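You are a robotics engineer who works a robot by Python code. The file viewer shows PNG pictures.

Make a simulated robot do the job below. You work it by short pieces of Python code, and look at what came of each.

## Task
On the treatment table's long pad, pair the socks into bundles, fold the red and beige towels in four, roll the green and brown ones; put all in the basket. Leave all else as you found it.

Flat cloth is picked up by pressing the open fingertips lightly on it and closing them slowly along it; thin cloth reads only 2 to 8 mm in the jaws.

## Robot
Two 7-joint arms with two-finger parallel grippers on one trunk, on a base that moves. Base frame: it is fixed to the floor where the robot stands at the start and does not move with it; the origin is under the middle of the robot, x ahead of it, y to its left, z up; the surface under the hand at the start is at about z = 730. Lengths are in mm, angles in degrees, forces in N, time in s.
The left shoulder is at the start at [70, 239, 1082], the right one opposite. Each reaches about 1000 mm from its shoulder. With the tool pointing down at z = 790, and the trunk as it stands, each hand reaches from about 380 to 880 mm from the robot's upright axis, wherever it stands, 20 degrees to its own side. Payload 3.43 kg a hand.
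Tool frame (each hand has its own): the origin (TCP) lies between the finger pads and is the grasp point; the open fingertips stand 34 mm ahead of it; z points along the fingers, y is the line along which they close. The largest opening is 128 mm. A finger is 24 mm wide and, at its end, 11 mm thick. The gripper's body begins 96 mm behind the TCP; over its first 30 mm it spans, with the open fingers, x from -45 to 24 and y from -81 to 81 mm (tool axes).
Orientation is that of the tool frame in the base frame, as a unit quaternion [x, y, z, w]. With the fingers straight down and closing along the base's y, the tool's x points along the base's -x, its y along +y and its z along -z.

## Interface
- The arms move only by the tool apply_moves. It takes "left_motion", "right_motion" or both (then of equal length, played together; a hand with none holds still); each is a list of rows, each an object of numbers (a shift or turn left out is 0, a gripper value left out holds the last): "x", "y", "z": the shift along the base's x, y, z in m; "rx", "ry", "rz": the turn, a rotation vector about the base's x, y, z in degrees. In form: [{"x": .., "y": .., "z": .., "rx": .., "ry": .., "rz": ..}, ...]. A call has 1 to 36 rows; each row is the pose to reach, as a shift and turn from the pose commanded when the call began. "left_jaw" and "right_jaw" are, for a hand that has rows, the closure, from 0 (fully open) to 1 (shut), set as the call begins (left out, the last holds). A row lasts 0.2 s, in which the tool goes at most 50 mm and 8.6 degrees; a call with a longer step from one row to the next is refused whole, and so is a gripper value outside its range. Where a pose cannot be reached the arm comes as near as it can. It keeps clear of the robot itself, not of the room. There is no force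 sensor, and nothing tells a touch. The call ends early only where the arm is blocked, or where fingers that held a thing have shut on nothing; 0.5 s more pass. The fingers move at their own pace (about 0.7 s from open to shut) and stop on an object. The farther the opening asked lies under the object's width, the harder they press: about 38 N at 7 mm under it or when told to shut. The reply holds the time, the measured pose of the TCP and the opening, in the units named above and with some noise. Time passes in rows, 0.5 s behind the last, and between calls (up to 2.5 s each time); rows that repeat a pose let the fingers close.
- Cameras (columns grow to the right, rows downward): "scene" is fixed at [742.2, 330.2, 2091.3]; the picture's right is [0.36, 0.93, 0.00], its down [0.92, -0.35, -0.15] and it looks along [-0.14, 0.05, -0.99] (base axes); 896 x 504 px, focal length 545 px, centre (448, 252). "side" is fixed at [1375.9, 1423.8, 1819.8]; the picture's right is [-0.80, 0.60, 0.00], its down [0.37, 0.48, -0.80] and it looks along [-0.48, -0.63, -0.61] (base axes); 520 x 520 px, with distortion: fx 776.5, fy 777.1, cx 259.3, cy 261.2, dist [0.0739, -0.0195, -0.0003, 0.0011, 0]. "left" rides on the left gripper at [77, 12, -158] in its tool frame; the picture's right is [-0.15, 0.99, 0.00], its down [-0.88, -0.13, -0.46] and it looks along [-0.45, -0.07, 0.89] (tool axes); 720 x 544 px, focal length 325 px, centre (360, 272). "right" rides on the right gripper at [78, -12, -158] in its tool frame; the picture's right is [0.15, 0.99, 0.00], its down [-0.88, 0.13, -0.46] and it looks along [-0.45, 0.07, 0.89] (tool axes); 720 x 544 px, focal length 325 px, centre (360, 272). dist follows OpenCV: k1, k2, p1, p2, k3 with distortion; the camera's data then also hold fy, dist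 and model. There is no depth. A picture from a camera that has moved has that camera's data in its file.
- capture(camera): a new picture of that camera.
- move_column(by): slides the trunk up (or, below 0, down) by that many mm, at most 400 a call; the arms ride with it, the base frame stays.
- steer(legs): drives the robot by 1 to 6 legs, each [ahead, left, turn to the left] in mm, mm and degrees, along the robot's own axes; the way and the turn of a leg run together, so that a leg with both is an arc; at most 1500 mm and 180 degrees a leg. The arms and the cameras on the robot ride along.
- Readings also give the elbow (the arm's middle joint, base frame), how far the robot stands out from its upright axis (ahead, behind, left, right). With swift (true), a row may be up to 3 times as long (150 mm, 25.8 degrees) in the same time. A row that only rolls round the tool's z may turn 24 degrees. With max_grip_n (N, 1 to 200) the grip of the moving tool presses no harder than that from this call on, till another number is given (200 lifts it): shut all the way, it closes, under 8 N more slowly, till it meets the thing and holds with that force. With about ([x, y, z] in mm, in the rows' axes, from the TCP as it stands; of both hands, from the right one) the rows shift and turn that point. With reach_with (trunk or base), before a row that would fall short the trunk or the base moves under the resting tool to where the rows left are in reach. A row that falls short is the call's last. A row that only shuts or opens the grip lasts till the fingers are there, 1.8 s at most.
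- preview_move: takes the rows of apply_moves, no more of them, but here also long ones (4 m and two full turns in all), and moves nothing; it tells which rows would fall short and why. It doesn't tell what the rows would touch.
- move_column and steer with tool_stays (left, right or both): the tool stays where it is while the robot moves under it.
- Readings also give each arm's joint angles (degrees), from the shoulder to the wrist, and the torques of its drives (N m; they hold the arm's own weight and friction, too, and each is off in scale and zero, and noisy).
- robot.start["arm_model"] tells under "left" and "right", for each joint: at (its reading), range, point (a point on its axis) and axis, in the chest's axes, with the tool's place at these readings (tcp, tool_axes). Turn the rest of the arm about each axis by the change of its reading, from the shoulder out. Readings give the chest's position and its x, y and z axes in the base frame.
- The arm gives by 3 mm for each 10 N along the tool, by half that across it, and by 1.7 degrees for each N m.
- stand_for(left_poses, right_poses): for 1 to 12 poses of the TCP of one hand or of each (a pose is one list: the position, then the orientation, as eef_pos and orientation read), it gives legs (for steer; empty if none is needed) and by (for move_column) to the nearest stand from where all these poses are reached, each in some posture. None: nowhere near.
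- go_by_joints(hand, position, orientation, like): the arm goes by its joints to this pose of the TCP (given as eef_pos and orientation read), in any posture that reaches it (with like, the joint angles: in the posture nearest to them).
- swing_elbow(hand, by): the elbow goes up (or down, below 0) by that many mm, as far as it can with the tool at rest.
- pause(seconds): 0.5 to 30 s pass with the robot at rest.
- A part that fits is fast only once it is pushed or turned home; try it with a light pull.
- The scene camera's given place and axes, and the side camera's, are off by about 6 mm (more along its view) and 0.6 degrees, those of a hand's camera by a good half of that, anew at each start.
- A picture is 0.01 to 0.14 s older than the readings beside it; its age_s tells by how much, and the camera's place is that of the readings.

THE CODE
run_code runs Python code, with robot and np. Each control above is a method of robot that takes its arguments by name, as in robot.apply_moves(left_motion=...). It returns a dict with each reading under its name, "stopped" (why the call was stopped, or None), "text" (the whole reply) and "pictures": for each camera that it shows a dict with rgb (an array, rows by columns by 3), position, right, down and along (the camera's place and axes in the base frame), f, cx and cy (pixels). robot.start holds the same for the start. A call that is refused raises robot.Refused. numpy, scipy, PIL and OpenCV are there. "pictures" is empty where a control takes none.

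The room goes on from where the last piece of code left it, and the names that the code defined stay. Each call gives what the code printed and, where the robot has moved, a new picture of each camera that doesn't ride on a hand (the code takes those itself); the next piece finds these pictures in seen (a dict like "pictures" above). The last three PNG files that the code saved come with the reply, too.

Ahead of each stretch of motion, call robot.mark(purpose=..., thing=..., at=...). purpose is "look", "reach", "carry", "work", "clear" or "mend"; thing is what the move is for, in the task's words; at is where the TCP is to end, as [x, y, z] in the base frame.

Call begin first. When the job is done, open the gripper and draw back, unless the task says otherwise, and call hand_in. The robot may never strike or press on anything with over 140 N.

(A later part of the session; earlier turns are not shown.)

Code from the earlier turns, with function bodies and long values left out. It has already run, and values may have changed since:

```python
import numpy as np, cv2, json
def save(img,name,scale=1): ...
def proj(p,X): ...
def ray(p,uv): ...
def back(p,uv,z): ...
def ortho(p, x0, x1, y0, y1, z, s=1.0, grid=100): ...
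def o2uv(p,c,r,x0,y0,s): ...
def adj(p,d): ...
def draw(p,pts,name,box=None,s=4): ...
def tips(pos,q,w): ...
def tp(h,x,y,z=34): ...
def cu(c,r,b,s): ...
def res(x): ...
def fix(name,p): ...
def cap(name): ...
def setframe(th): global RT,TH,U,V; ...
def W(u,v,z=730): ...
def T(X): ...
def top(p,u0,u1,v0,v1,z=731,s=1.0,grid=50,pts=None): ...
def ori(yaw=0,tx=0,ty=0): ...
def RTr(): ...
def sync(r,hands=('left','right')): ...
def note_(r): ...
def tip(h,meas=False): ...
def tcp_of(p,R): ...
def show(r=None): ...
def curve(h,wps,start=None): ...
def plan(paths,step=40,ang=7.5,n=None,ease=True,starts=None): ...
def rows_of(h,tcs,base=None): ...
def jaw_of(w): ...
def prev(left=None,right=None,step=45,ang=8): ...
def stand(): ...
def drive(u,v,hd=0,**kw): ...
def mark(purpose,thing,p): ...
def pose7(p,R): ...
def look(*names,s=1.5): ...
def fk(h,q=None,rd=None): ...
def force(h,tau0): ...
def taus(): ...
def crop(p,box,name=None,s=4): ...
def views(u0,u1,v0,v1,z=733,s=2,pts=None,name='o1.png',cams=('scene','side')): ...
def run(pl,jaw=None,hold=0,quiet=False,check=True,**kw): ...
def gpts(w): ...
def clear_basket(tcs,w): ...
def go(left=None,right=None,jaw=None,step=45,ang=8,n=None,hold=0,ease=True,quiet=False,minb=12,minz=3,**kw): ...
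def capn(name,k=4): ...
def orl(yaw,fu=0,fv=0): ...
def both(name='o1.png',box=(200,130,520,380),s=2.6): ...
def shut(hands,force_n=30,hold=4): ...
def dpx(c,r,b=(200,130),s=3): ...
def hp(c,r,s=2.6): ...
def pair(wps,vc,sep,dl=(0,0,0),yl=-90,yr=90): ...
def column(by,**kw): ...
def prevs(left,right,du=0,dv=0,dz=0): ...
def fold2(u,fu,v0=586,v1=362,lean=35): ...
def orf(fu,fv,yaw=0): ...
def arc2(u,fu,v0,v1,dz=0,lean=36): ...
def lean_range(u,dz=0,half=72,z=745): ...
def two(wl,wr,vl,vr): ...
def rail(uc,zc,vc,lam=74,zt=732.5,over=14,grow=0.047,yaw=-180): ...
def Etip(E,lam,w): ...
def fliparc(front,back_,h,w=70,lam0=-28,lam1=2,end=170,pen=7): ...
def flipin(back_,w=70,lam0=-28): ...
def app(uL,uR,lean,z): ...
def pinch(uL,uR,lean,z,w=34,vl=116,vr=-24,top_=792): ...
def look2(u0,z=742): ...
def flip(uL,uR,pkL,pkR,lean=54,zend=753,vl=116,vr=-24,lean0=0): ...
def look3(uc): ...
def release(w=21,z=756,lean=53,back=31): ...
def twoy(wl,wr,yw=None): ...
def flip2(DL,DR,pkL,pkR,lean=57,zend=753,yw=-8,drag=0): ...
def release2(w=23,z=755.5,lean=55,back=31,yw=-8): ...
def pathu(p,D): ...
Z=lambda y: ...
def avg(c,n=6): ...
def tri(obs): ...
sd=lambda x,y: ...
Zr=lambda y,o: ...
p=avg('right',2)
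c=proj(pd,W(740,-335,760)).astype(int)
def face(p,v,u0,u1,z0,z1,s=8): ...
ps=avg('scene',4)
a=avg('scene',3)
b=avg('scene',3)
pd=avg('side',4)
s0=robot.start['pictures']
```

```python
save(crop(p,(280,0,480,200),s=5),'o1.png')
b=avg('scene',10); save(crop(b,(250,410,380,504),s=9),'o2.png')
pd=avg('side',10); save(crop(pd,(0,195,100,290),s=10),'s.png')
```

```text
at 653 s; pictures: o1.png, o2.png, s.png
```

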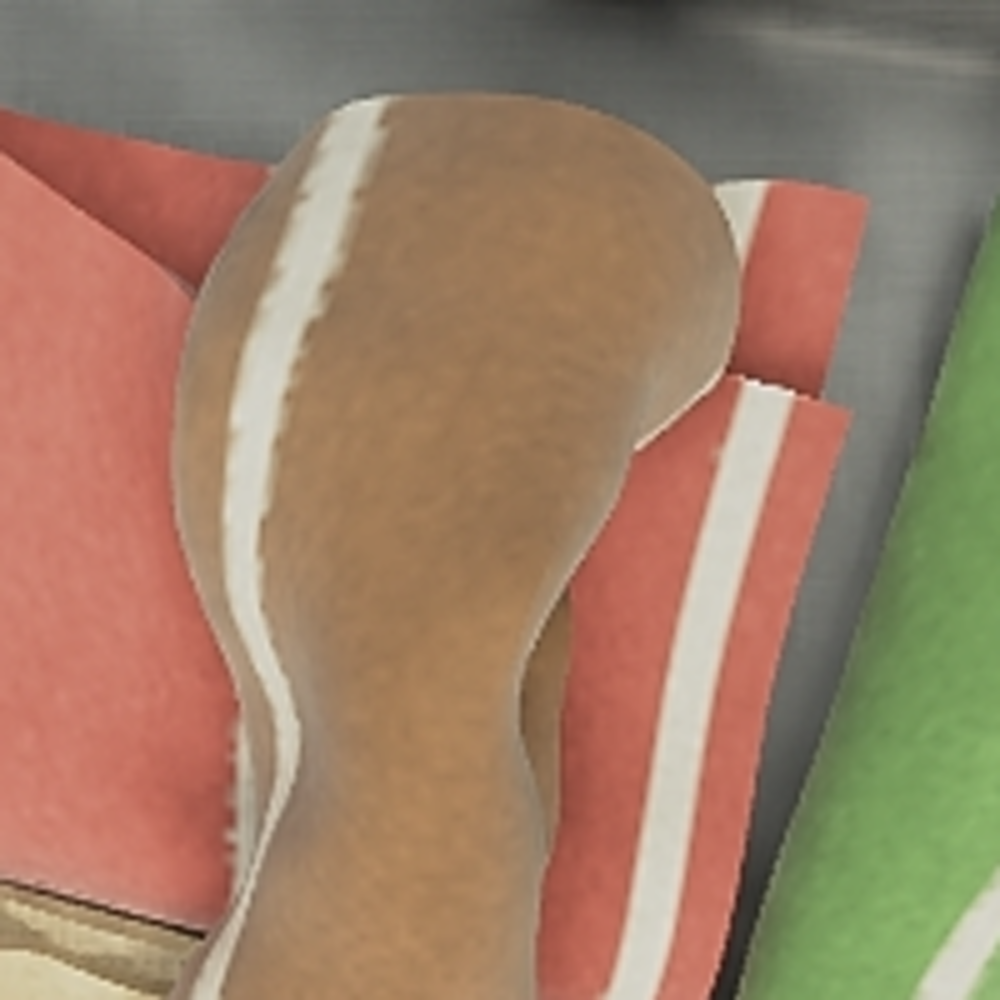

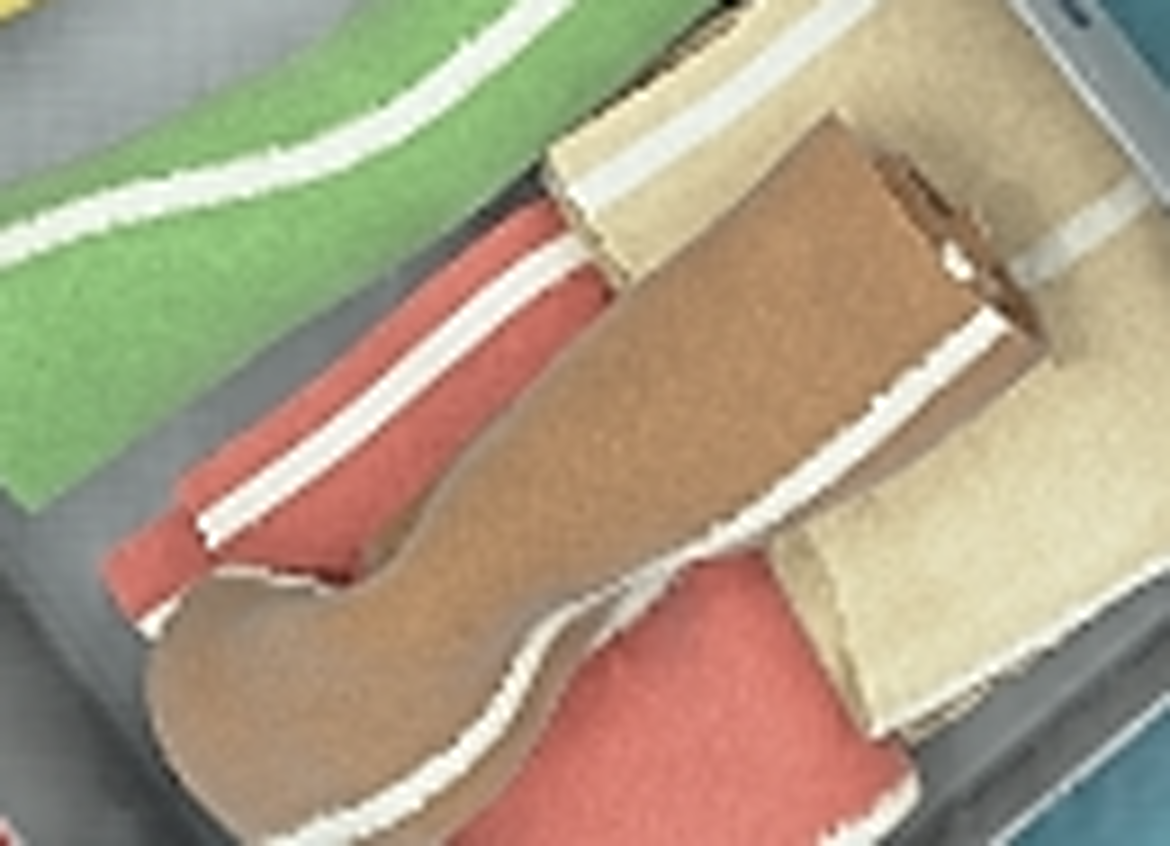

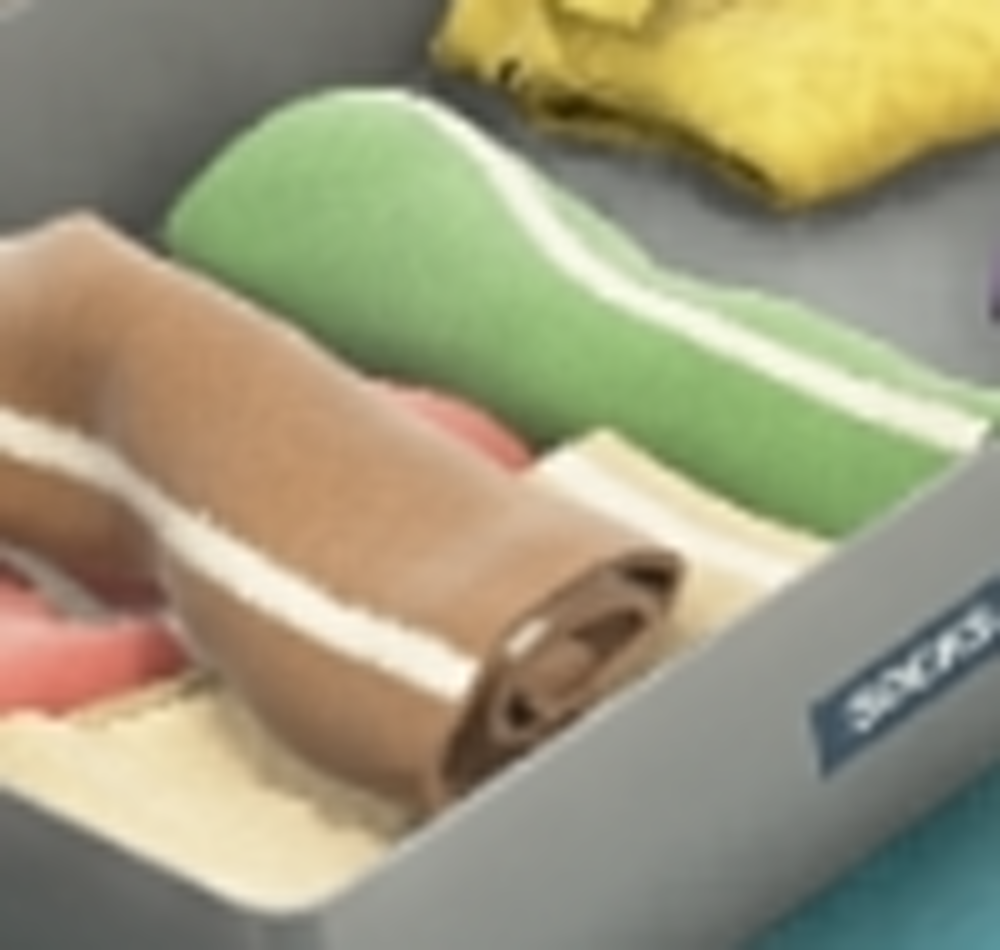

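```python
print('crest',tri([(b,proj(b,W(843,-412,765))),(pd,(8.2,216.2))]))
mark('mend','brown towel',(862,-260,765))
go(right=[((790,-185,935),orl(90,2)),((858,-256,860),orl(90,1)),((862,-260,800),orl(90,1)),((862,-260,765),orl(90,1))],step=40,jaw={'right':106})
p=cap('right'); save(p['rgb'],'o2.png')
pd=avg('side',3); save(crop(pd,(0,185,110,295),s=9),'s.png')
```

```text
crest (array([ 845.1, -394.4,  821.7]), array([-0.2,  2.2,  2.3,  0.3]))
left tip [666.  369.8 915.3] cmd [665. 370. 915.] w 100.2 j [109, 61, -118, 126, 89, -74, -26]
right tip [ 861.9 -260.7  764.5] cmd [ 862. -260.  765.] w 107.6 j [71, 39, -84, 78, 76, -80, -52]
at 657 s; pictures: scene, side, o2.png, s.png
```

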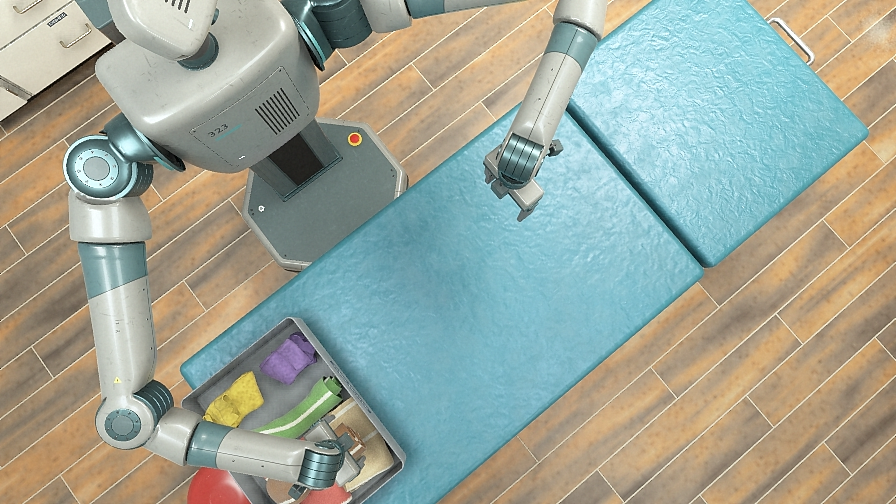

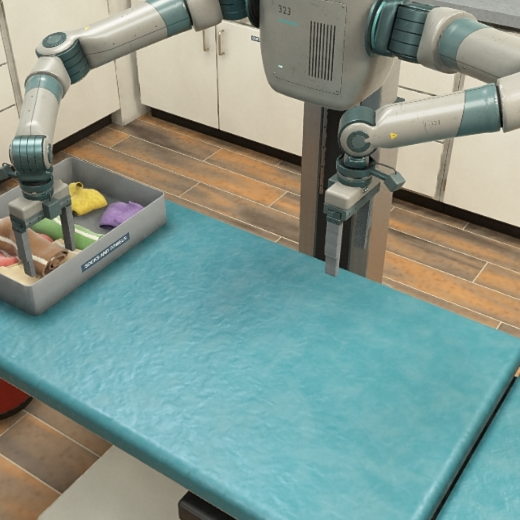

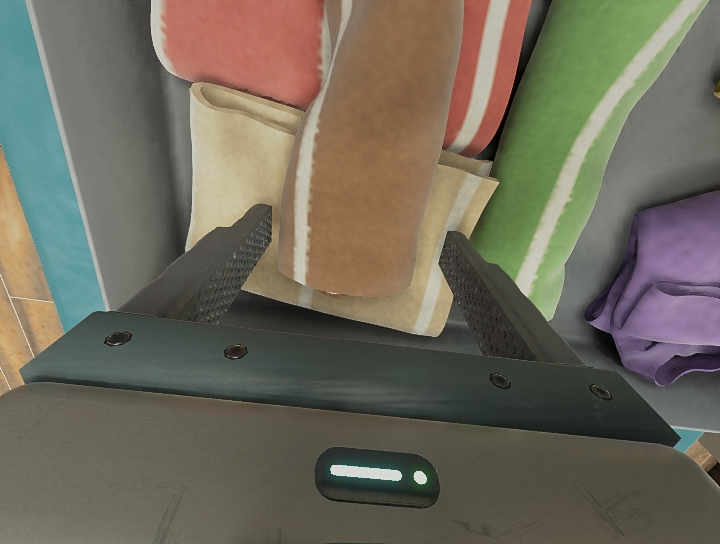

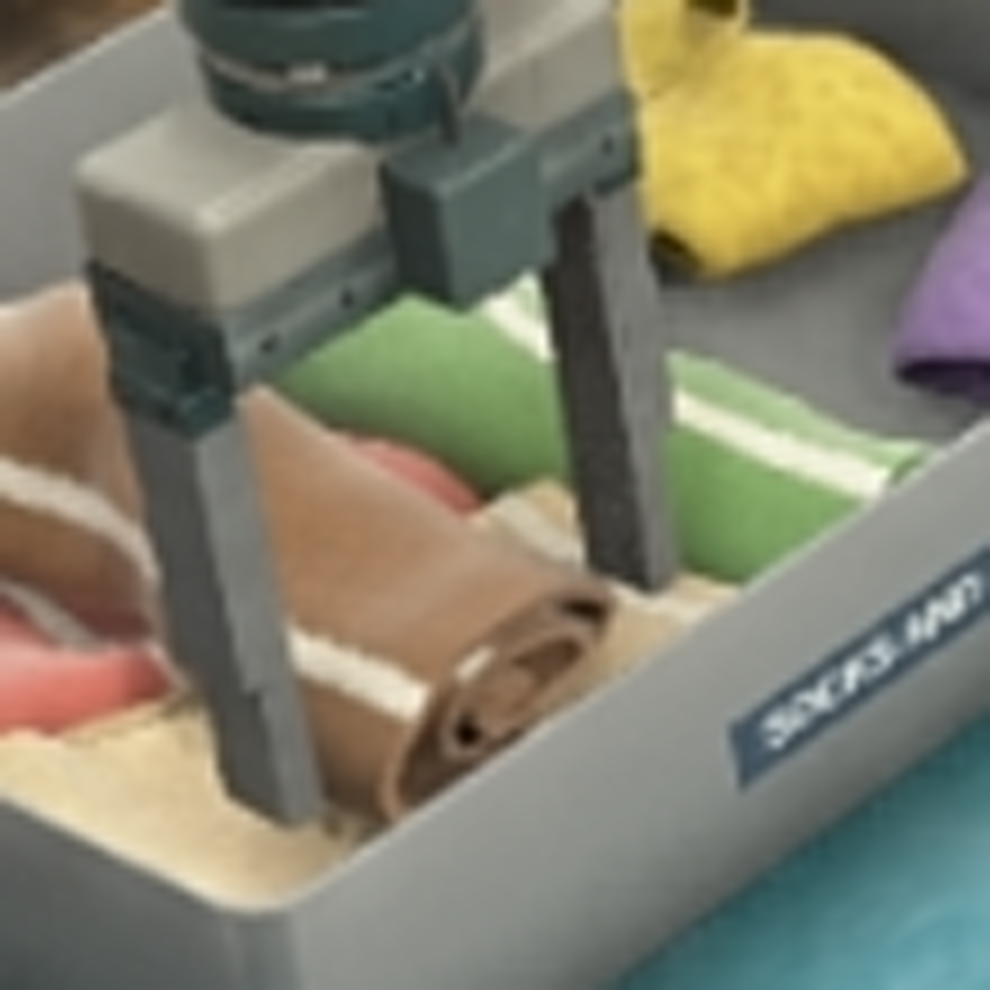

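```python
mark('mend','brown towel',(860,-236,770))
go(right=[((862,-260,768),orl(90,0))],n=1,quiet=True)
go(right=[((860,-260,768),orl(90,0))],n=1,hold=9,jaw={'right':34},max_grip_n=6)
p=cap('right'); save(p['rgb'],'o2.png')
pd=avg('side',3); save(crop(pd,(0,185,110,295),s=9),'s.png')
```

```text
left tip [666.2 369.9 915.2] cmd [665. 370. 915.] w 100.2 j [109, 61, -118, 126, 89, -74, -26]
right tip [ 859.9 -260.3  768.3] cmd [ 860. -260.  768.] w 70.6 j [71, 39, -84, 77, 77, -81, -52]
at 660 s; pictures: scene, side, o2.png, s.png
```

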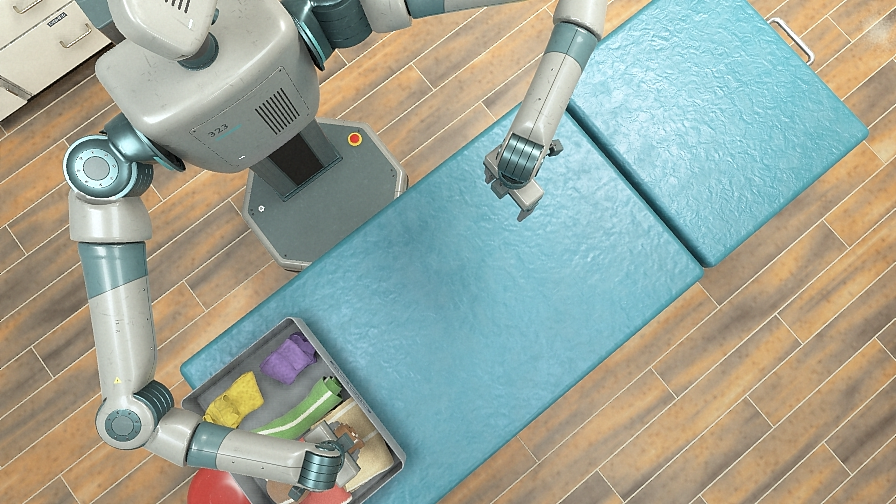

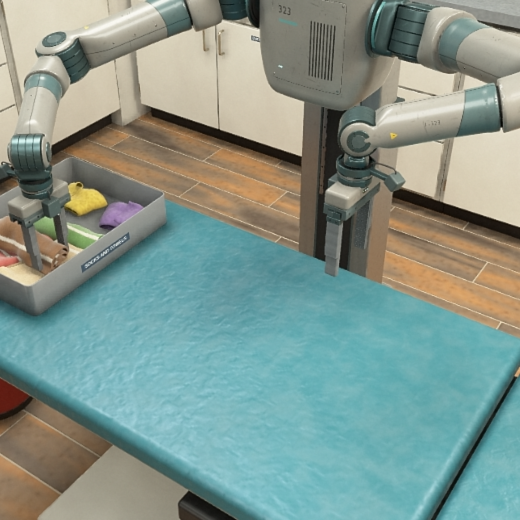

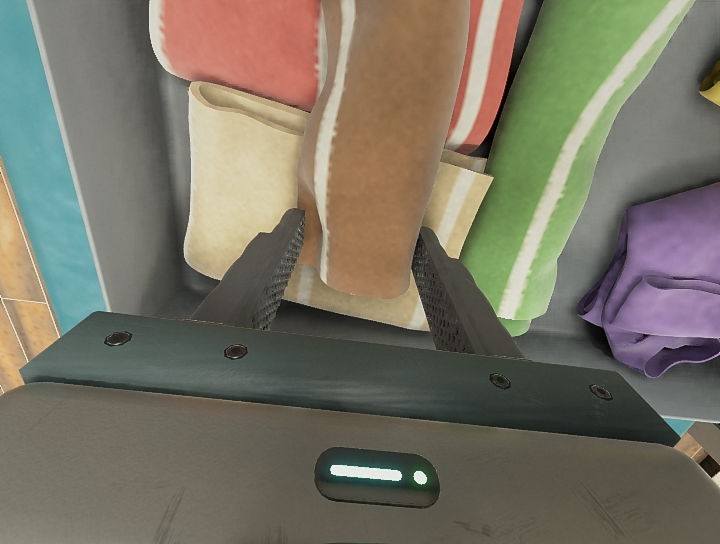

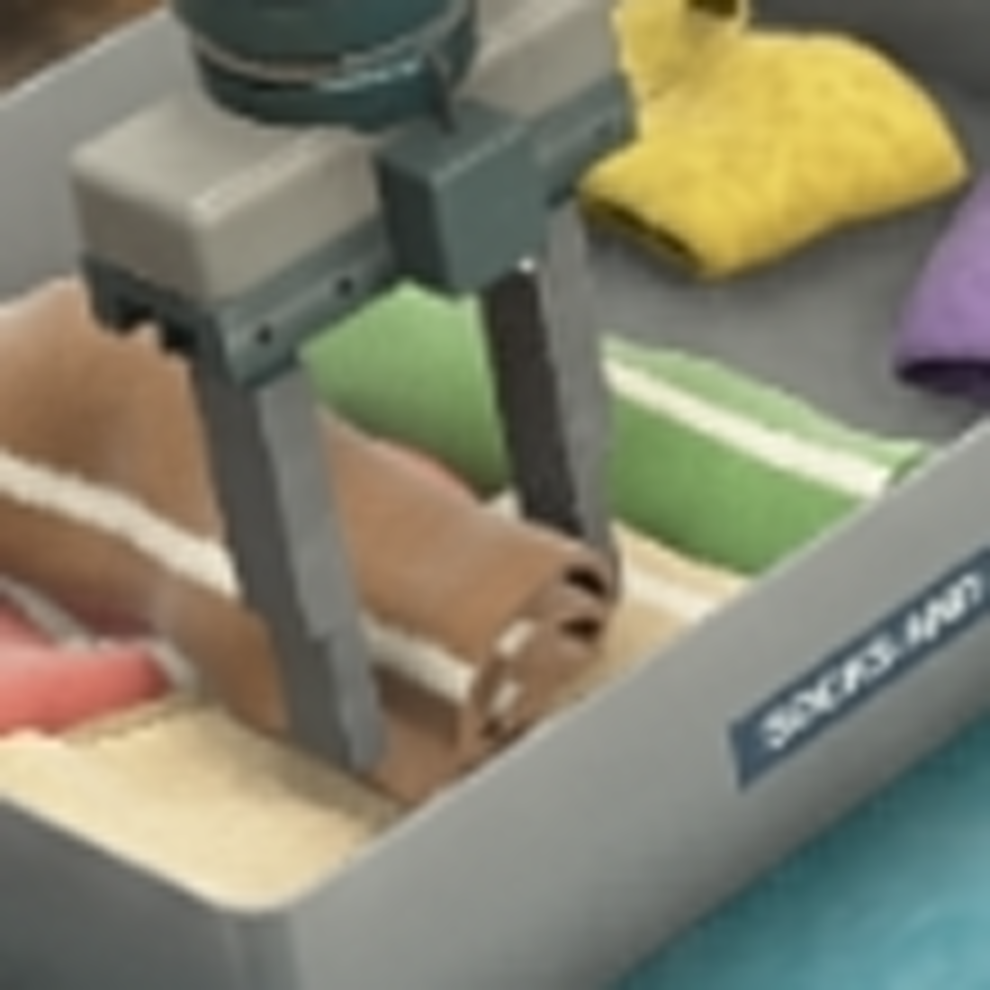

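```python
p=cap('right'); save(crop(p,(200,80,520,340),s=3.2),'o2.png')
pd=avg('side',6); save(crop(pd,(0,205,110,295),s=10),'s.png')
print([k for k in p.keys()]); r=robot.capture(camera='right'); print(r.get('right_gripper_width'), r['text'][:300])
```

```text
['position', 'right', 'down', 'along', 'f', 'cx', 'cy', 'age_s', 'rgb']
None taken
at 660 s; pictures: o2.png, s.png
```

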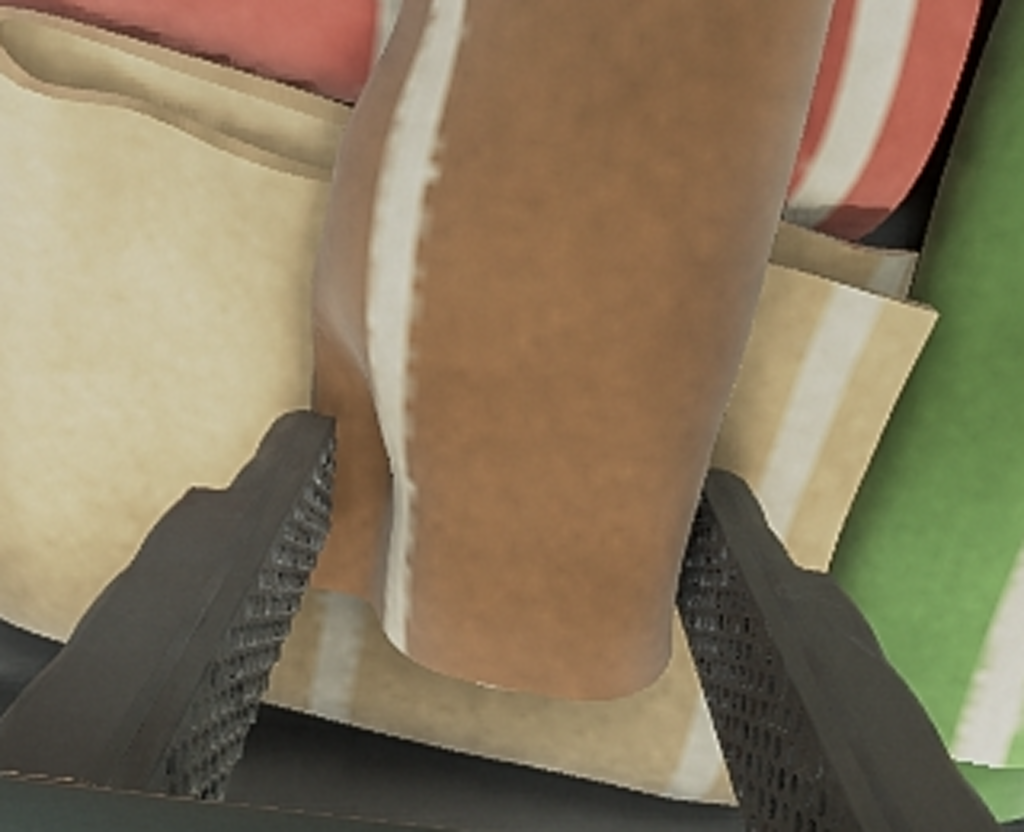

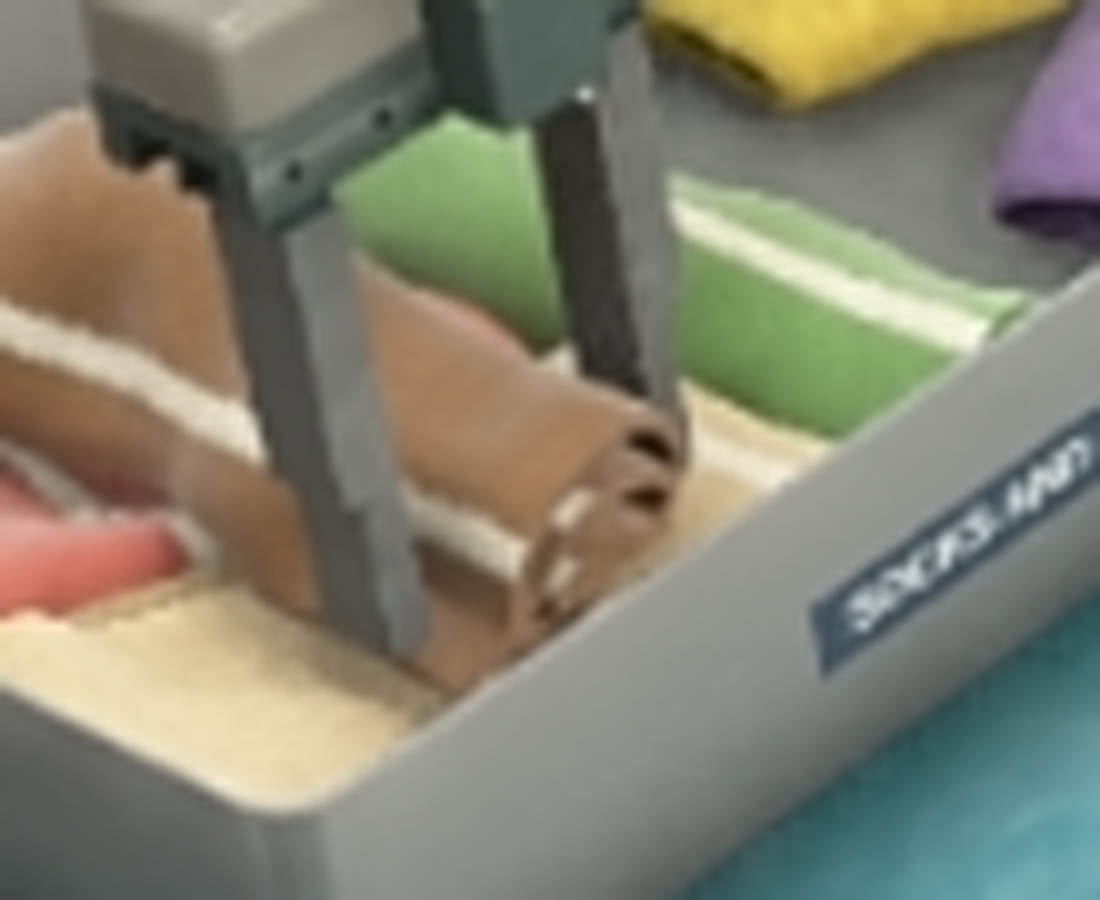

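```python
mark('mend','brown towel',(866,-260,759))
go(right=[((866,-260,768),orl(90,-2))],n=1,hold=1,jaw={'right':100},quiet=True)
p=cap('right'); save(crop(p,(200,80,520,340),s=3.2),'o1.png')
go(right=[((867,-260,759.5),orl(90,-5))],step=5)
p=cap('right'); save(crop(p,(200,80,520,340),s=3.2),'o2.png')
pd=avg('side',6); save(crop(pd,(0,205,110,295),s=10),'s.png')
```

```text
left tip [666.3 369.9 915.1] cmd [665. 370. 915.] w 100.2 j [109, 61, -118, 126, 89, -74, -26]
right tip [ 866.8 -259.5  759.7] cmd [ 867.  -260.   759.5] w 99.5 j [71, 35, -84, 68, 80, -84, -57]
at 662 s; pictures: scene, side, o1.png, o2.png, s.png
```

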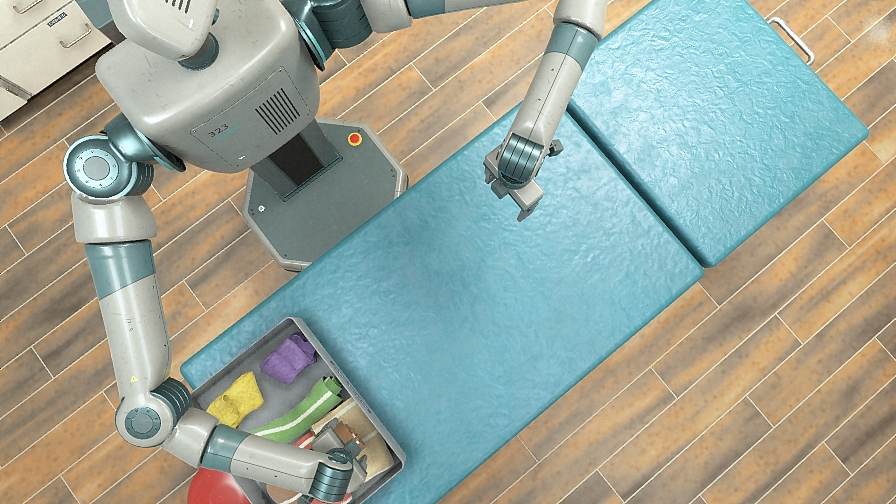

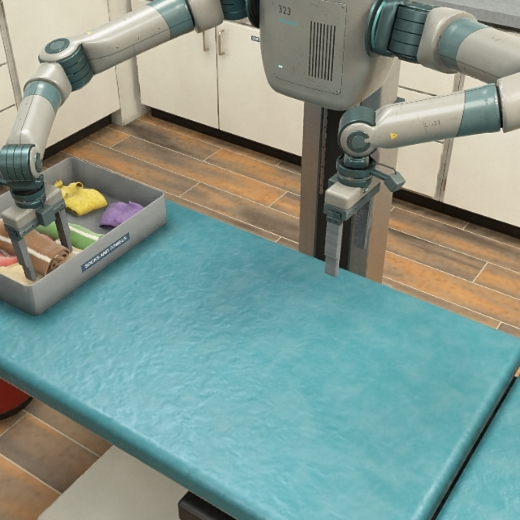

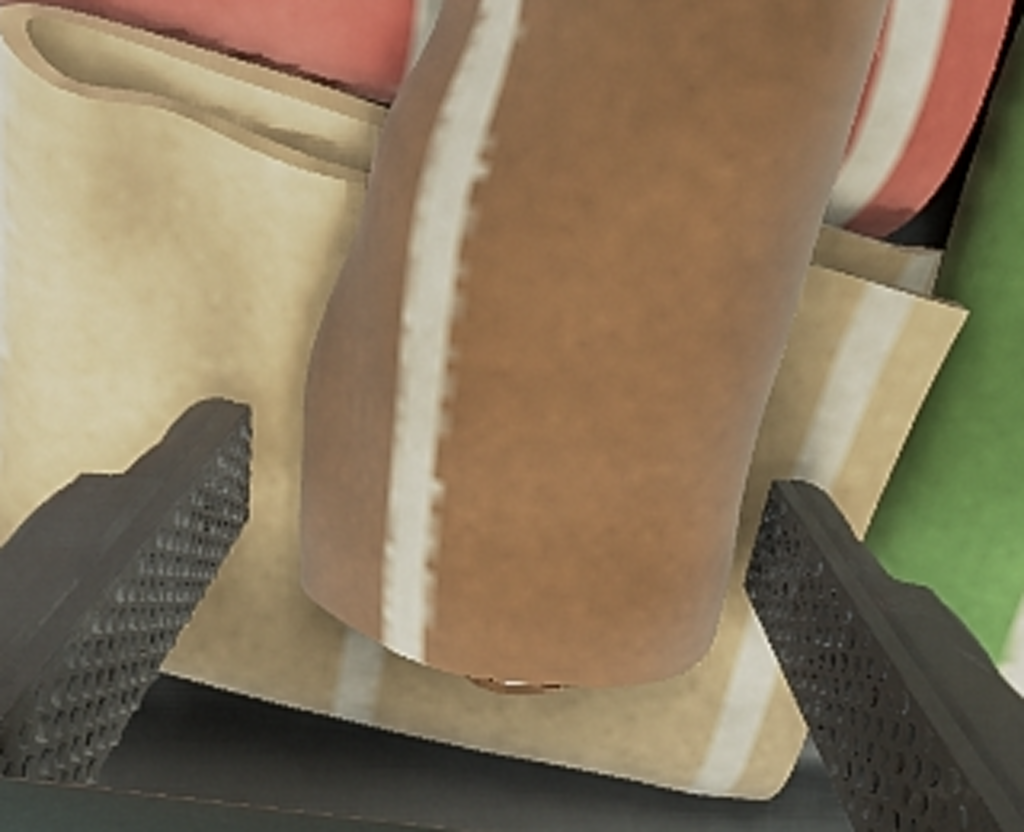

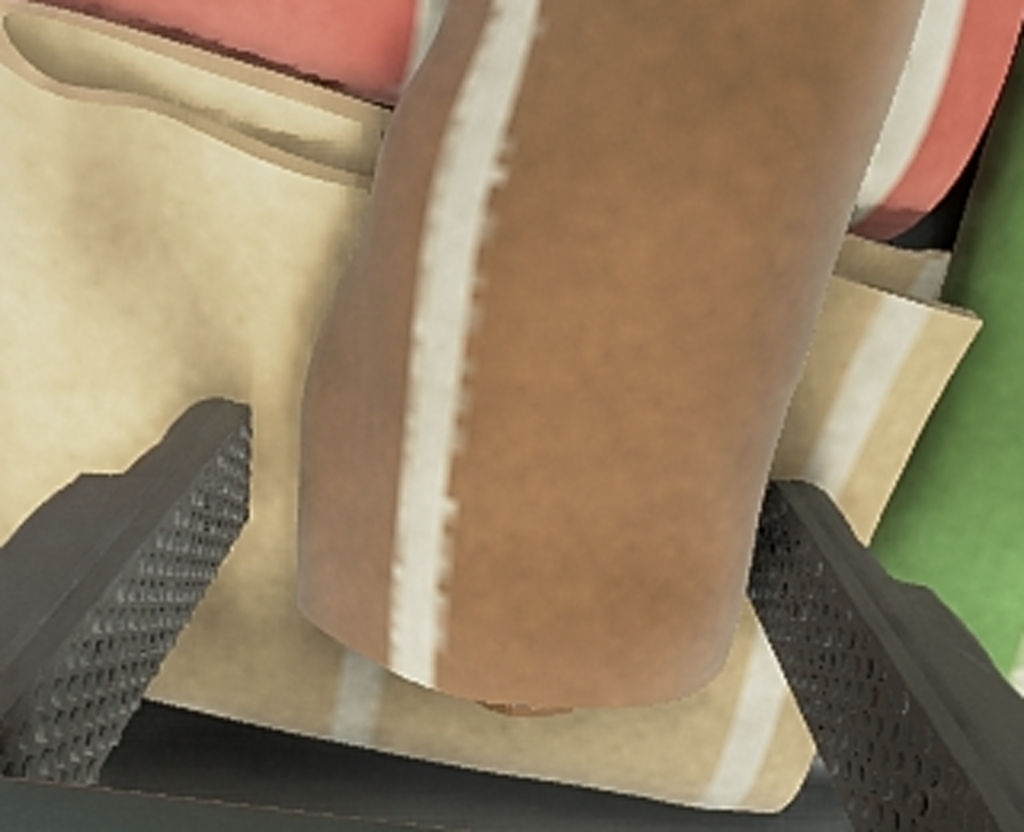

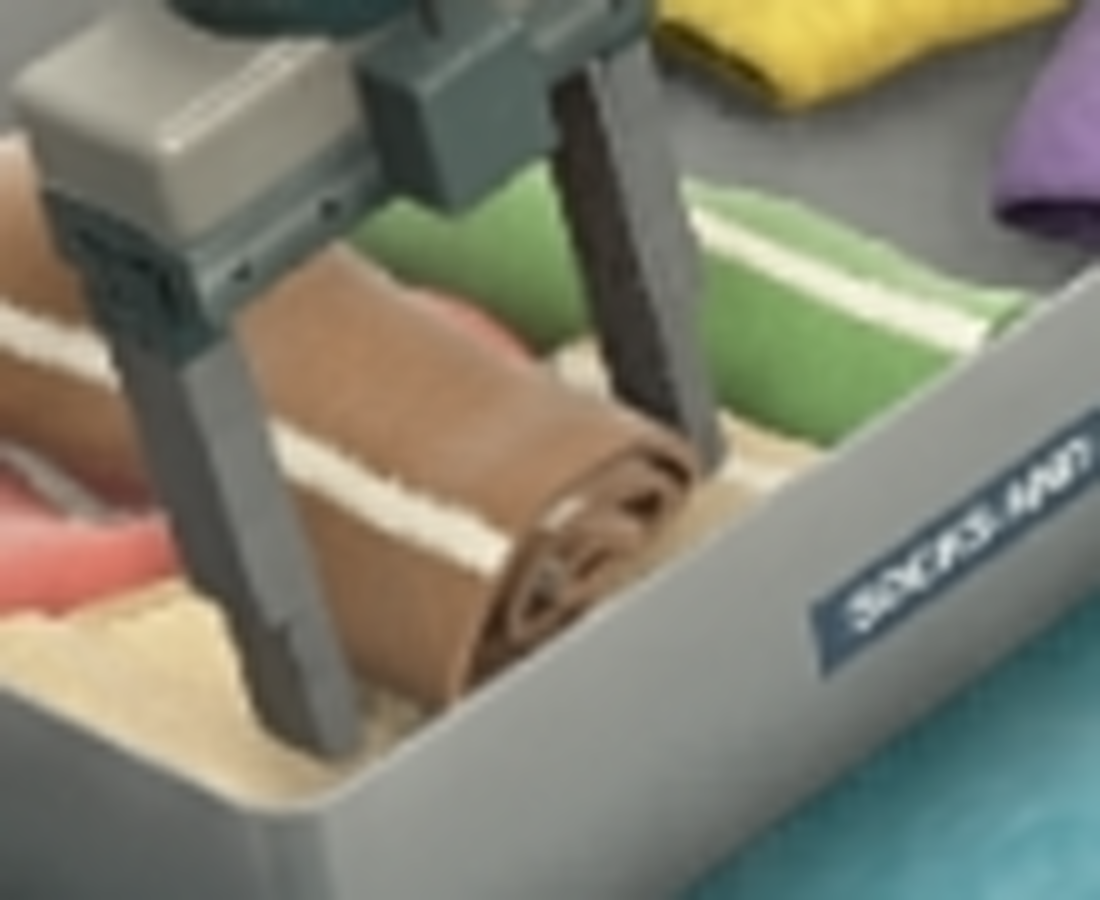

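```python
mark('mend','brown towel',(860,-260,759.5))
go(right=[((860,-260,759.5),orl(90,-5))],n=2,hold=5,jaw={'right':36},max_grip_n=9)
p=cap('right'); save(crop(p,(200,80,520,340),s=3.2),'o2.png')
pd=avg('side',6); save(crop(pd,(0,205,110,295),s=10),'s.png')
```

```text
left tip [666.  369.8 915.1] cmd [665. 370. 915.] w 100.2 j [109, 61, -118, 126, 89, -74, -26]
right tip [ 859.6 -259.9  759.5] cmd [ 860.  -260.   759.5] w 67.1 j [72, 36, -85, 70, 80, -84, -56]
at 665 s; pictures: scene, side, o2.png, s.png
```

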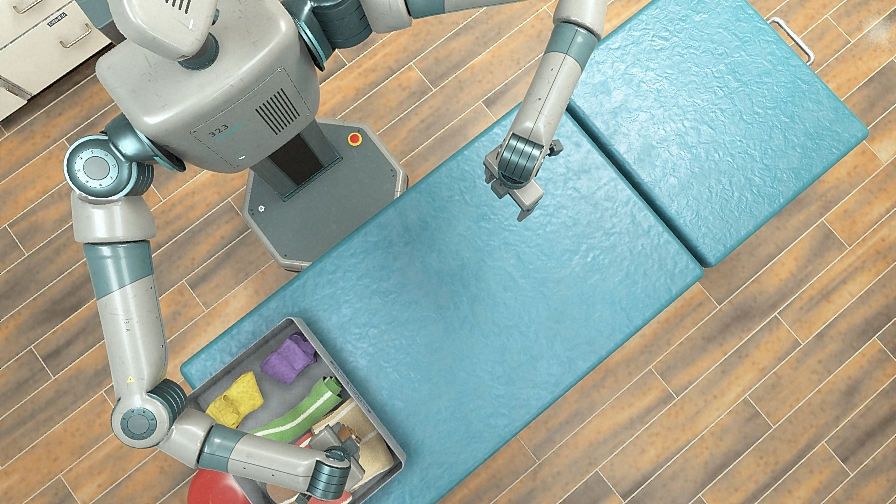

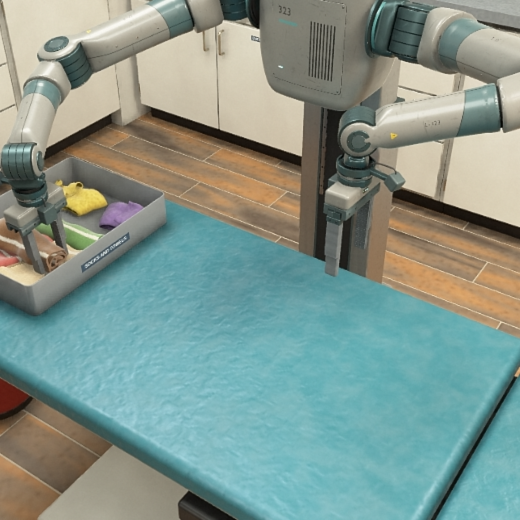

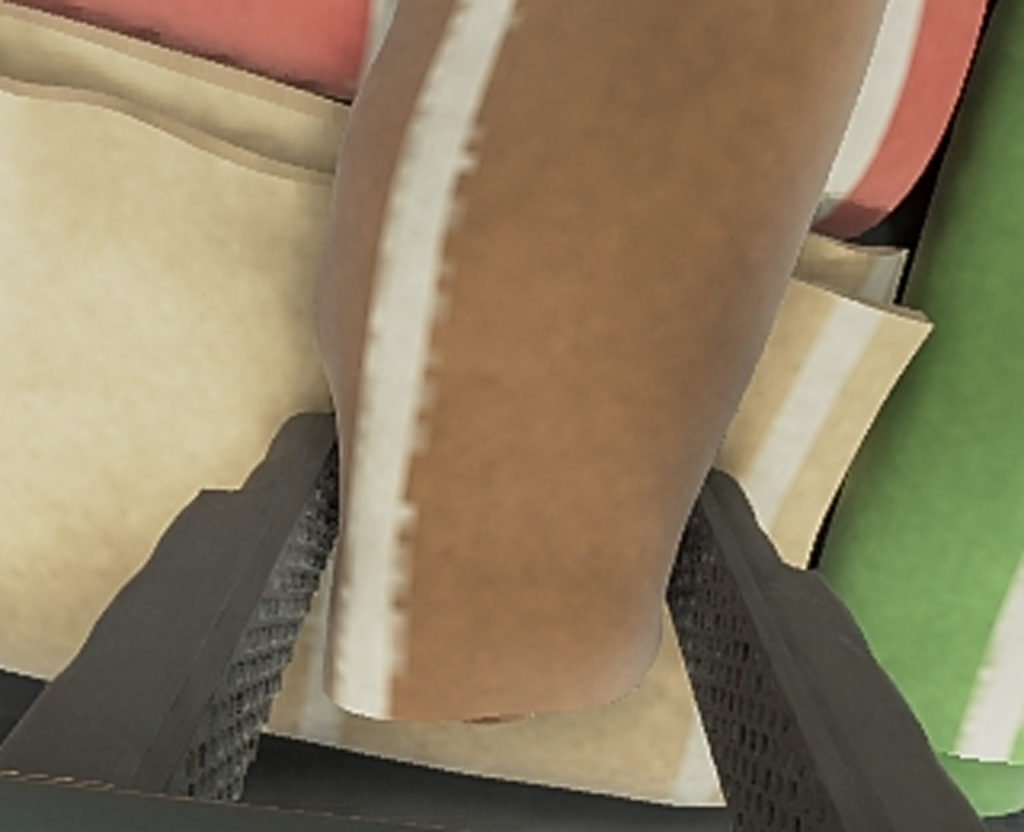

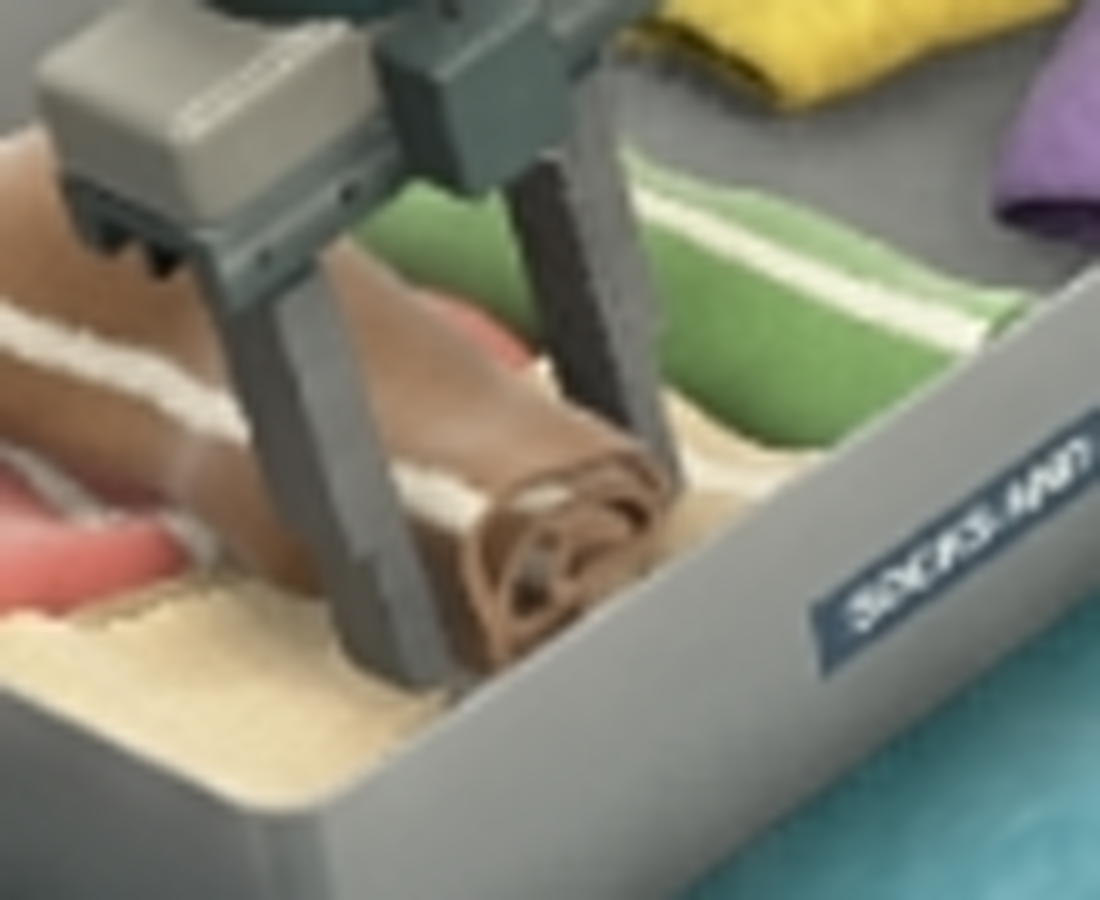

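```python
go(right=[((860,-260,765),orl(90,-5))],n=2,hold=4,jaw={'right':36},max_grip_n=12)
p=cap('right'); save(crop(p,(200,80,520,340),s=3.2),'o2.png')
pd=avg('side',6); save(crop(pd,(0,205,110,295),s=10),'s.png')
```

```text
left tip [666.  369.8 915.3] cmd [665. 370. 915.] w 100.2 j [109, 61, -118, 126, 89, -74, -26]
right tip [ 860.2 -260.4  765.2] cmd [ 860. -260.  765.] w 35.1 j [72, 36, -85, 70, 81, -84, -56]
at 667 s; pictures: scene, side, o2.png, s.png
```

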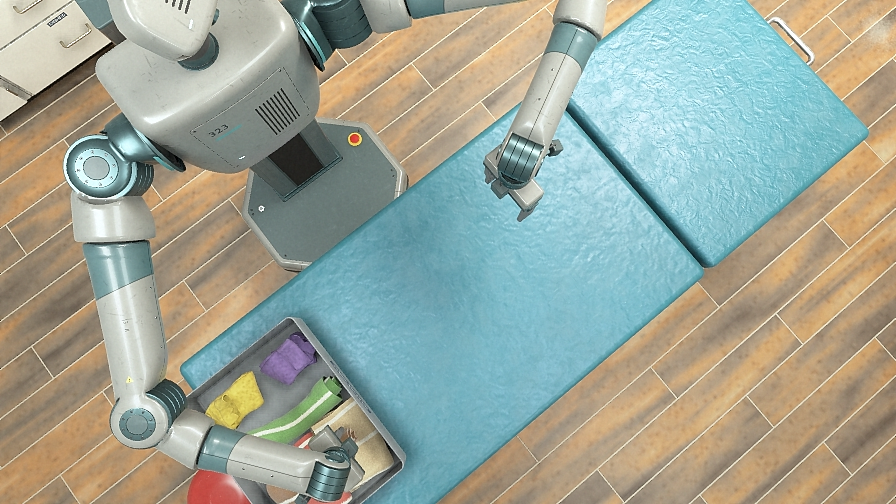

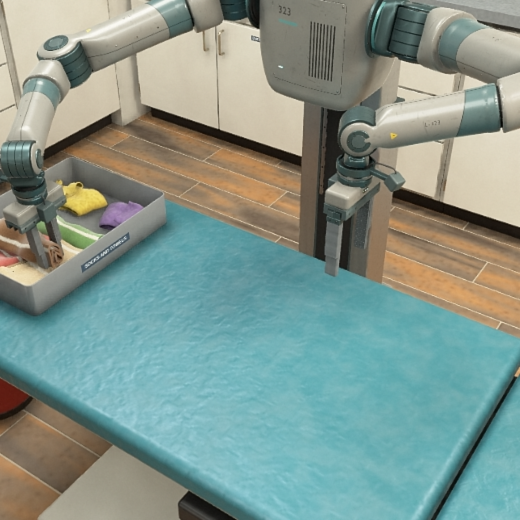

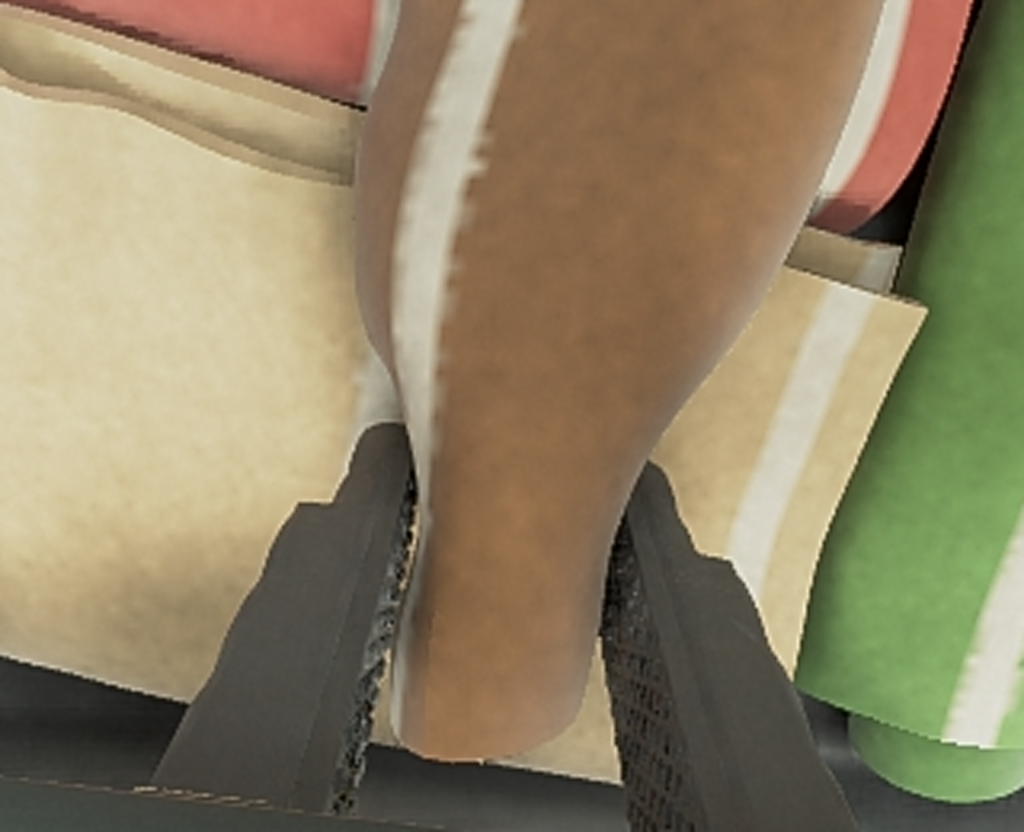

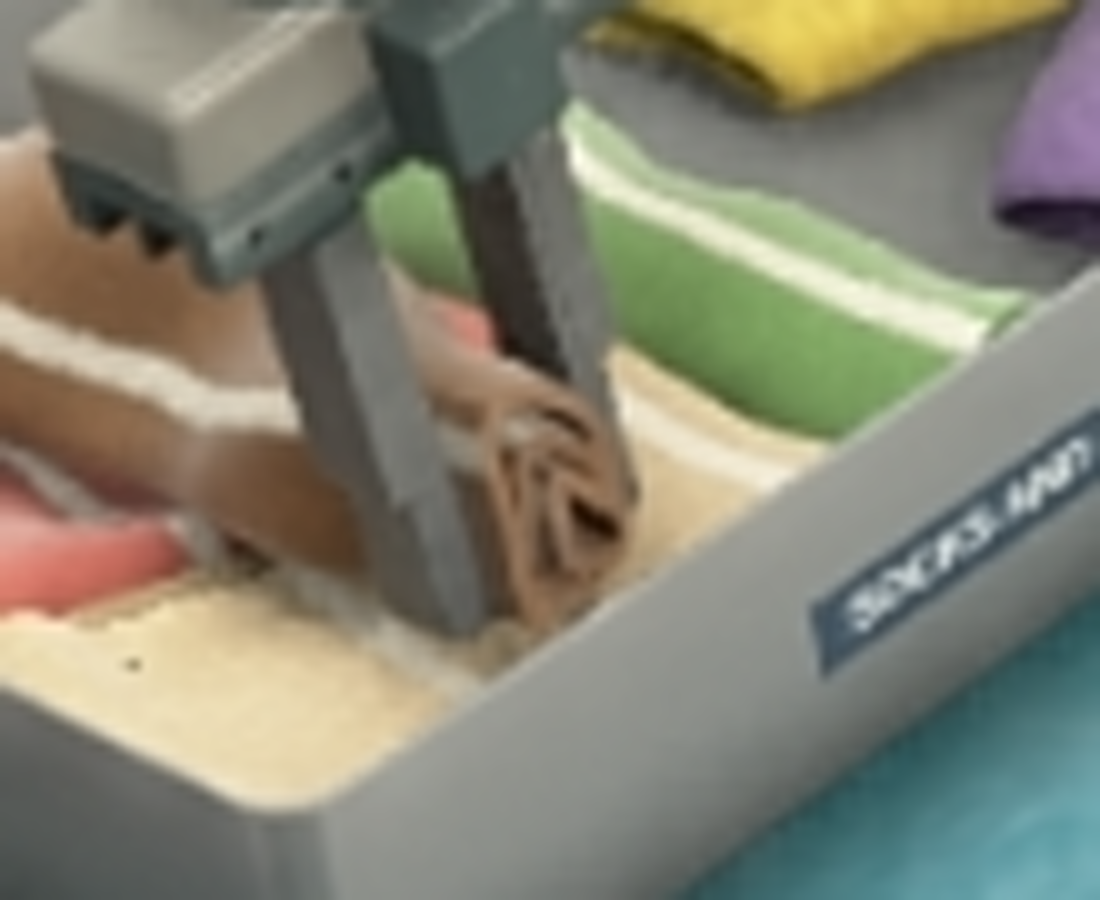

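```python
mark('mend','brown towel',(861,-232,766))
go(right=[((860,-255,778),orl(90,-2)),((861,-240,780),orl(90,3)),((862,-231,770),orl(90,6))],step=9)
p=cap('right'); save(p['rgb'],'o2.png')
ps=avg('scene',3); save(top(ps,700,1000,-520,-160,780,2.6),'o1.png')
pd=avg('side',6); save(crop(pd,(0,195,110,295),s=10),'s.png')
```

```text
left tip [666.1 369.8 915.3] cmd [665. 370. 915.] w 100.2 j [109, 61, -118, 126, 89, -74, -27]
right tip [ 861.8 -231.3  770. ] cmd [ 862. -231.  770.] w 35.1 j [70, 40, -84, 85, 71, -77, -44]
at 668 s; pictures: scene, side, o2.png, o1.png, s.png
```

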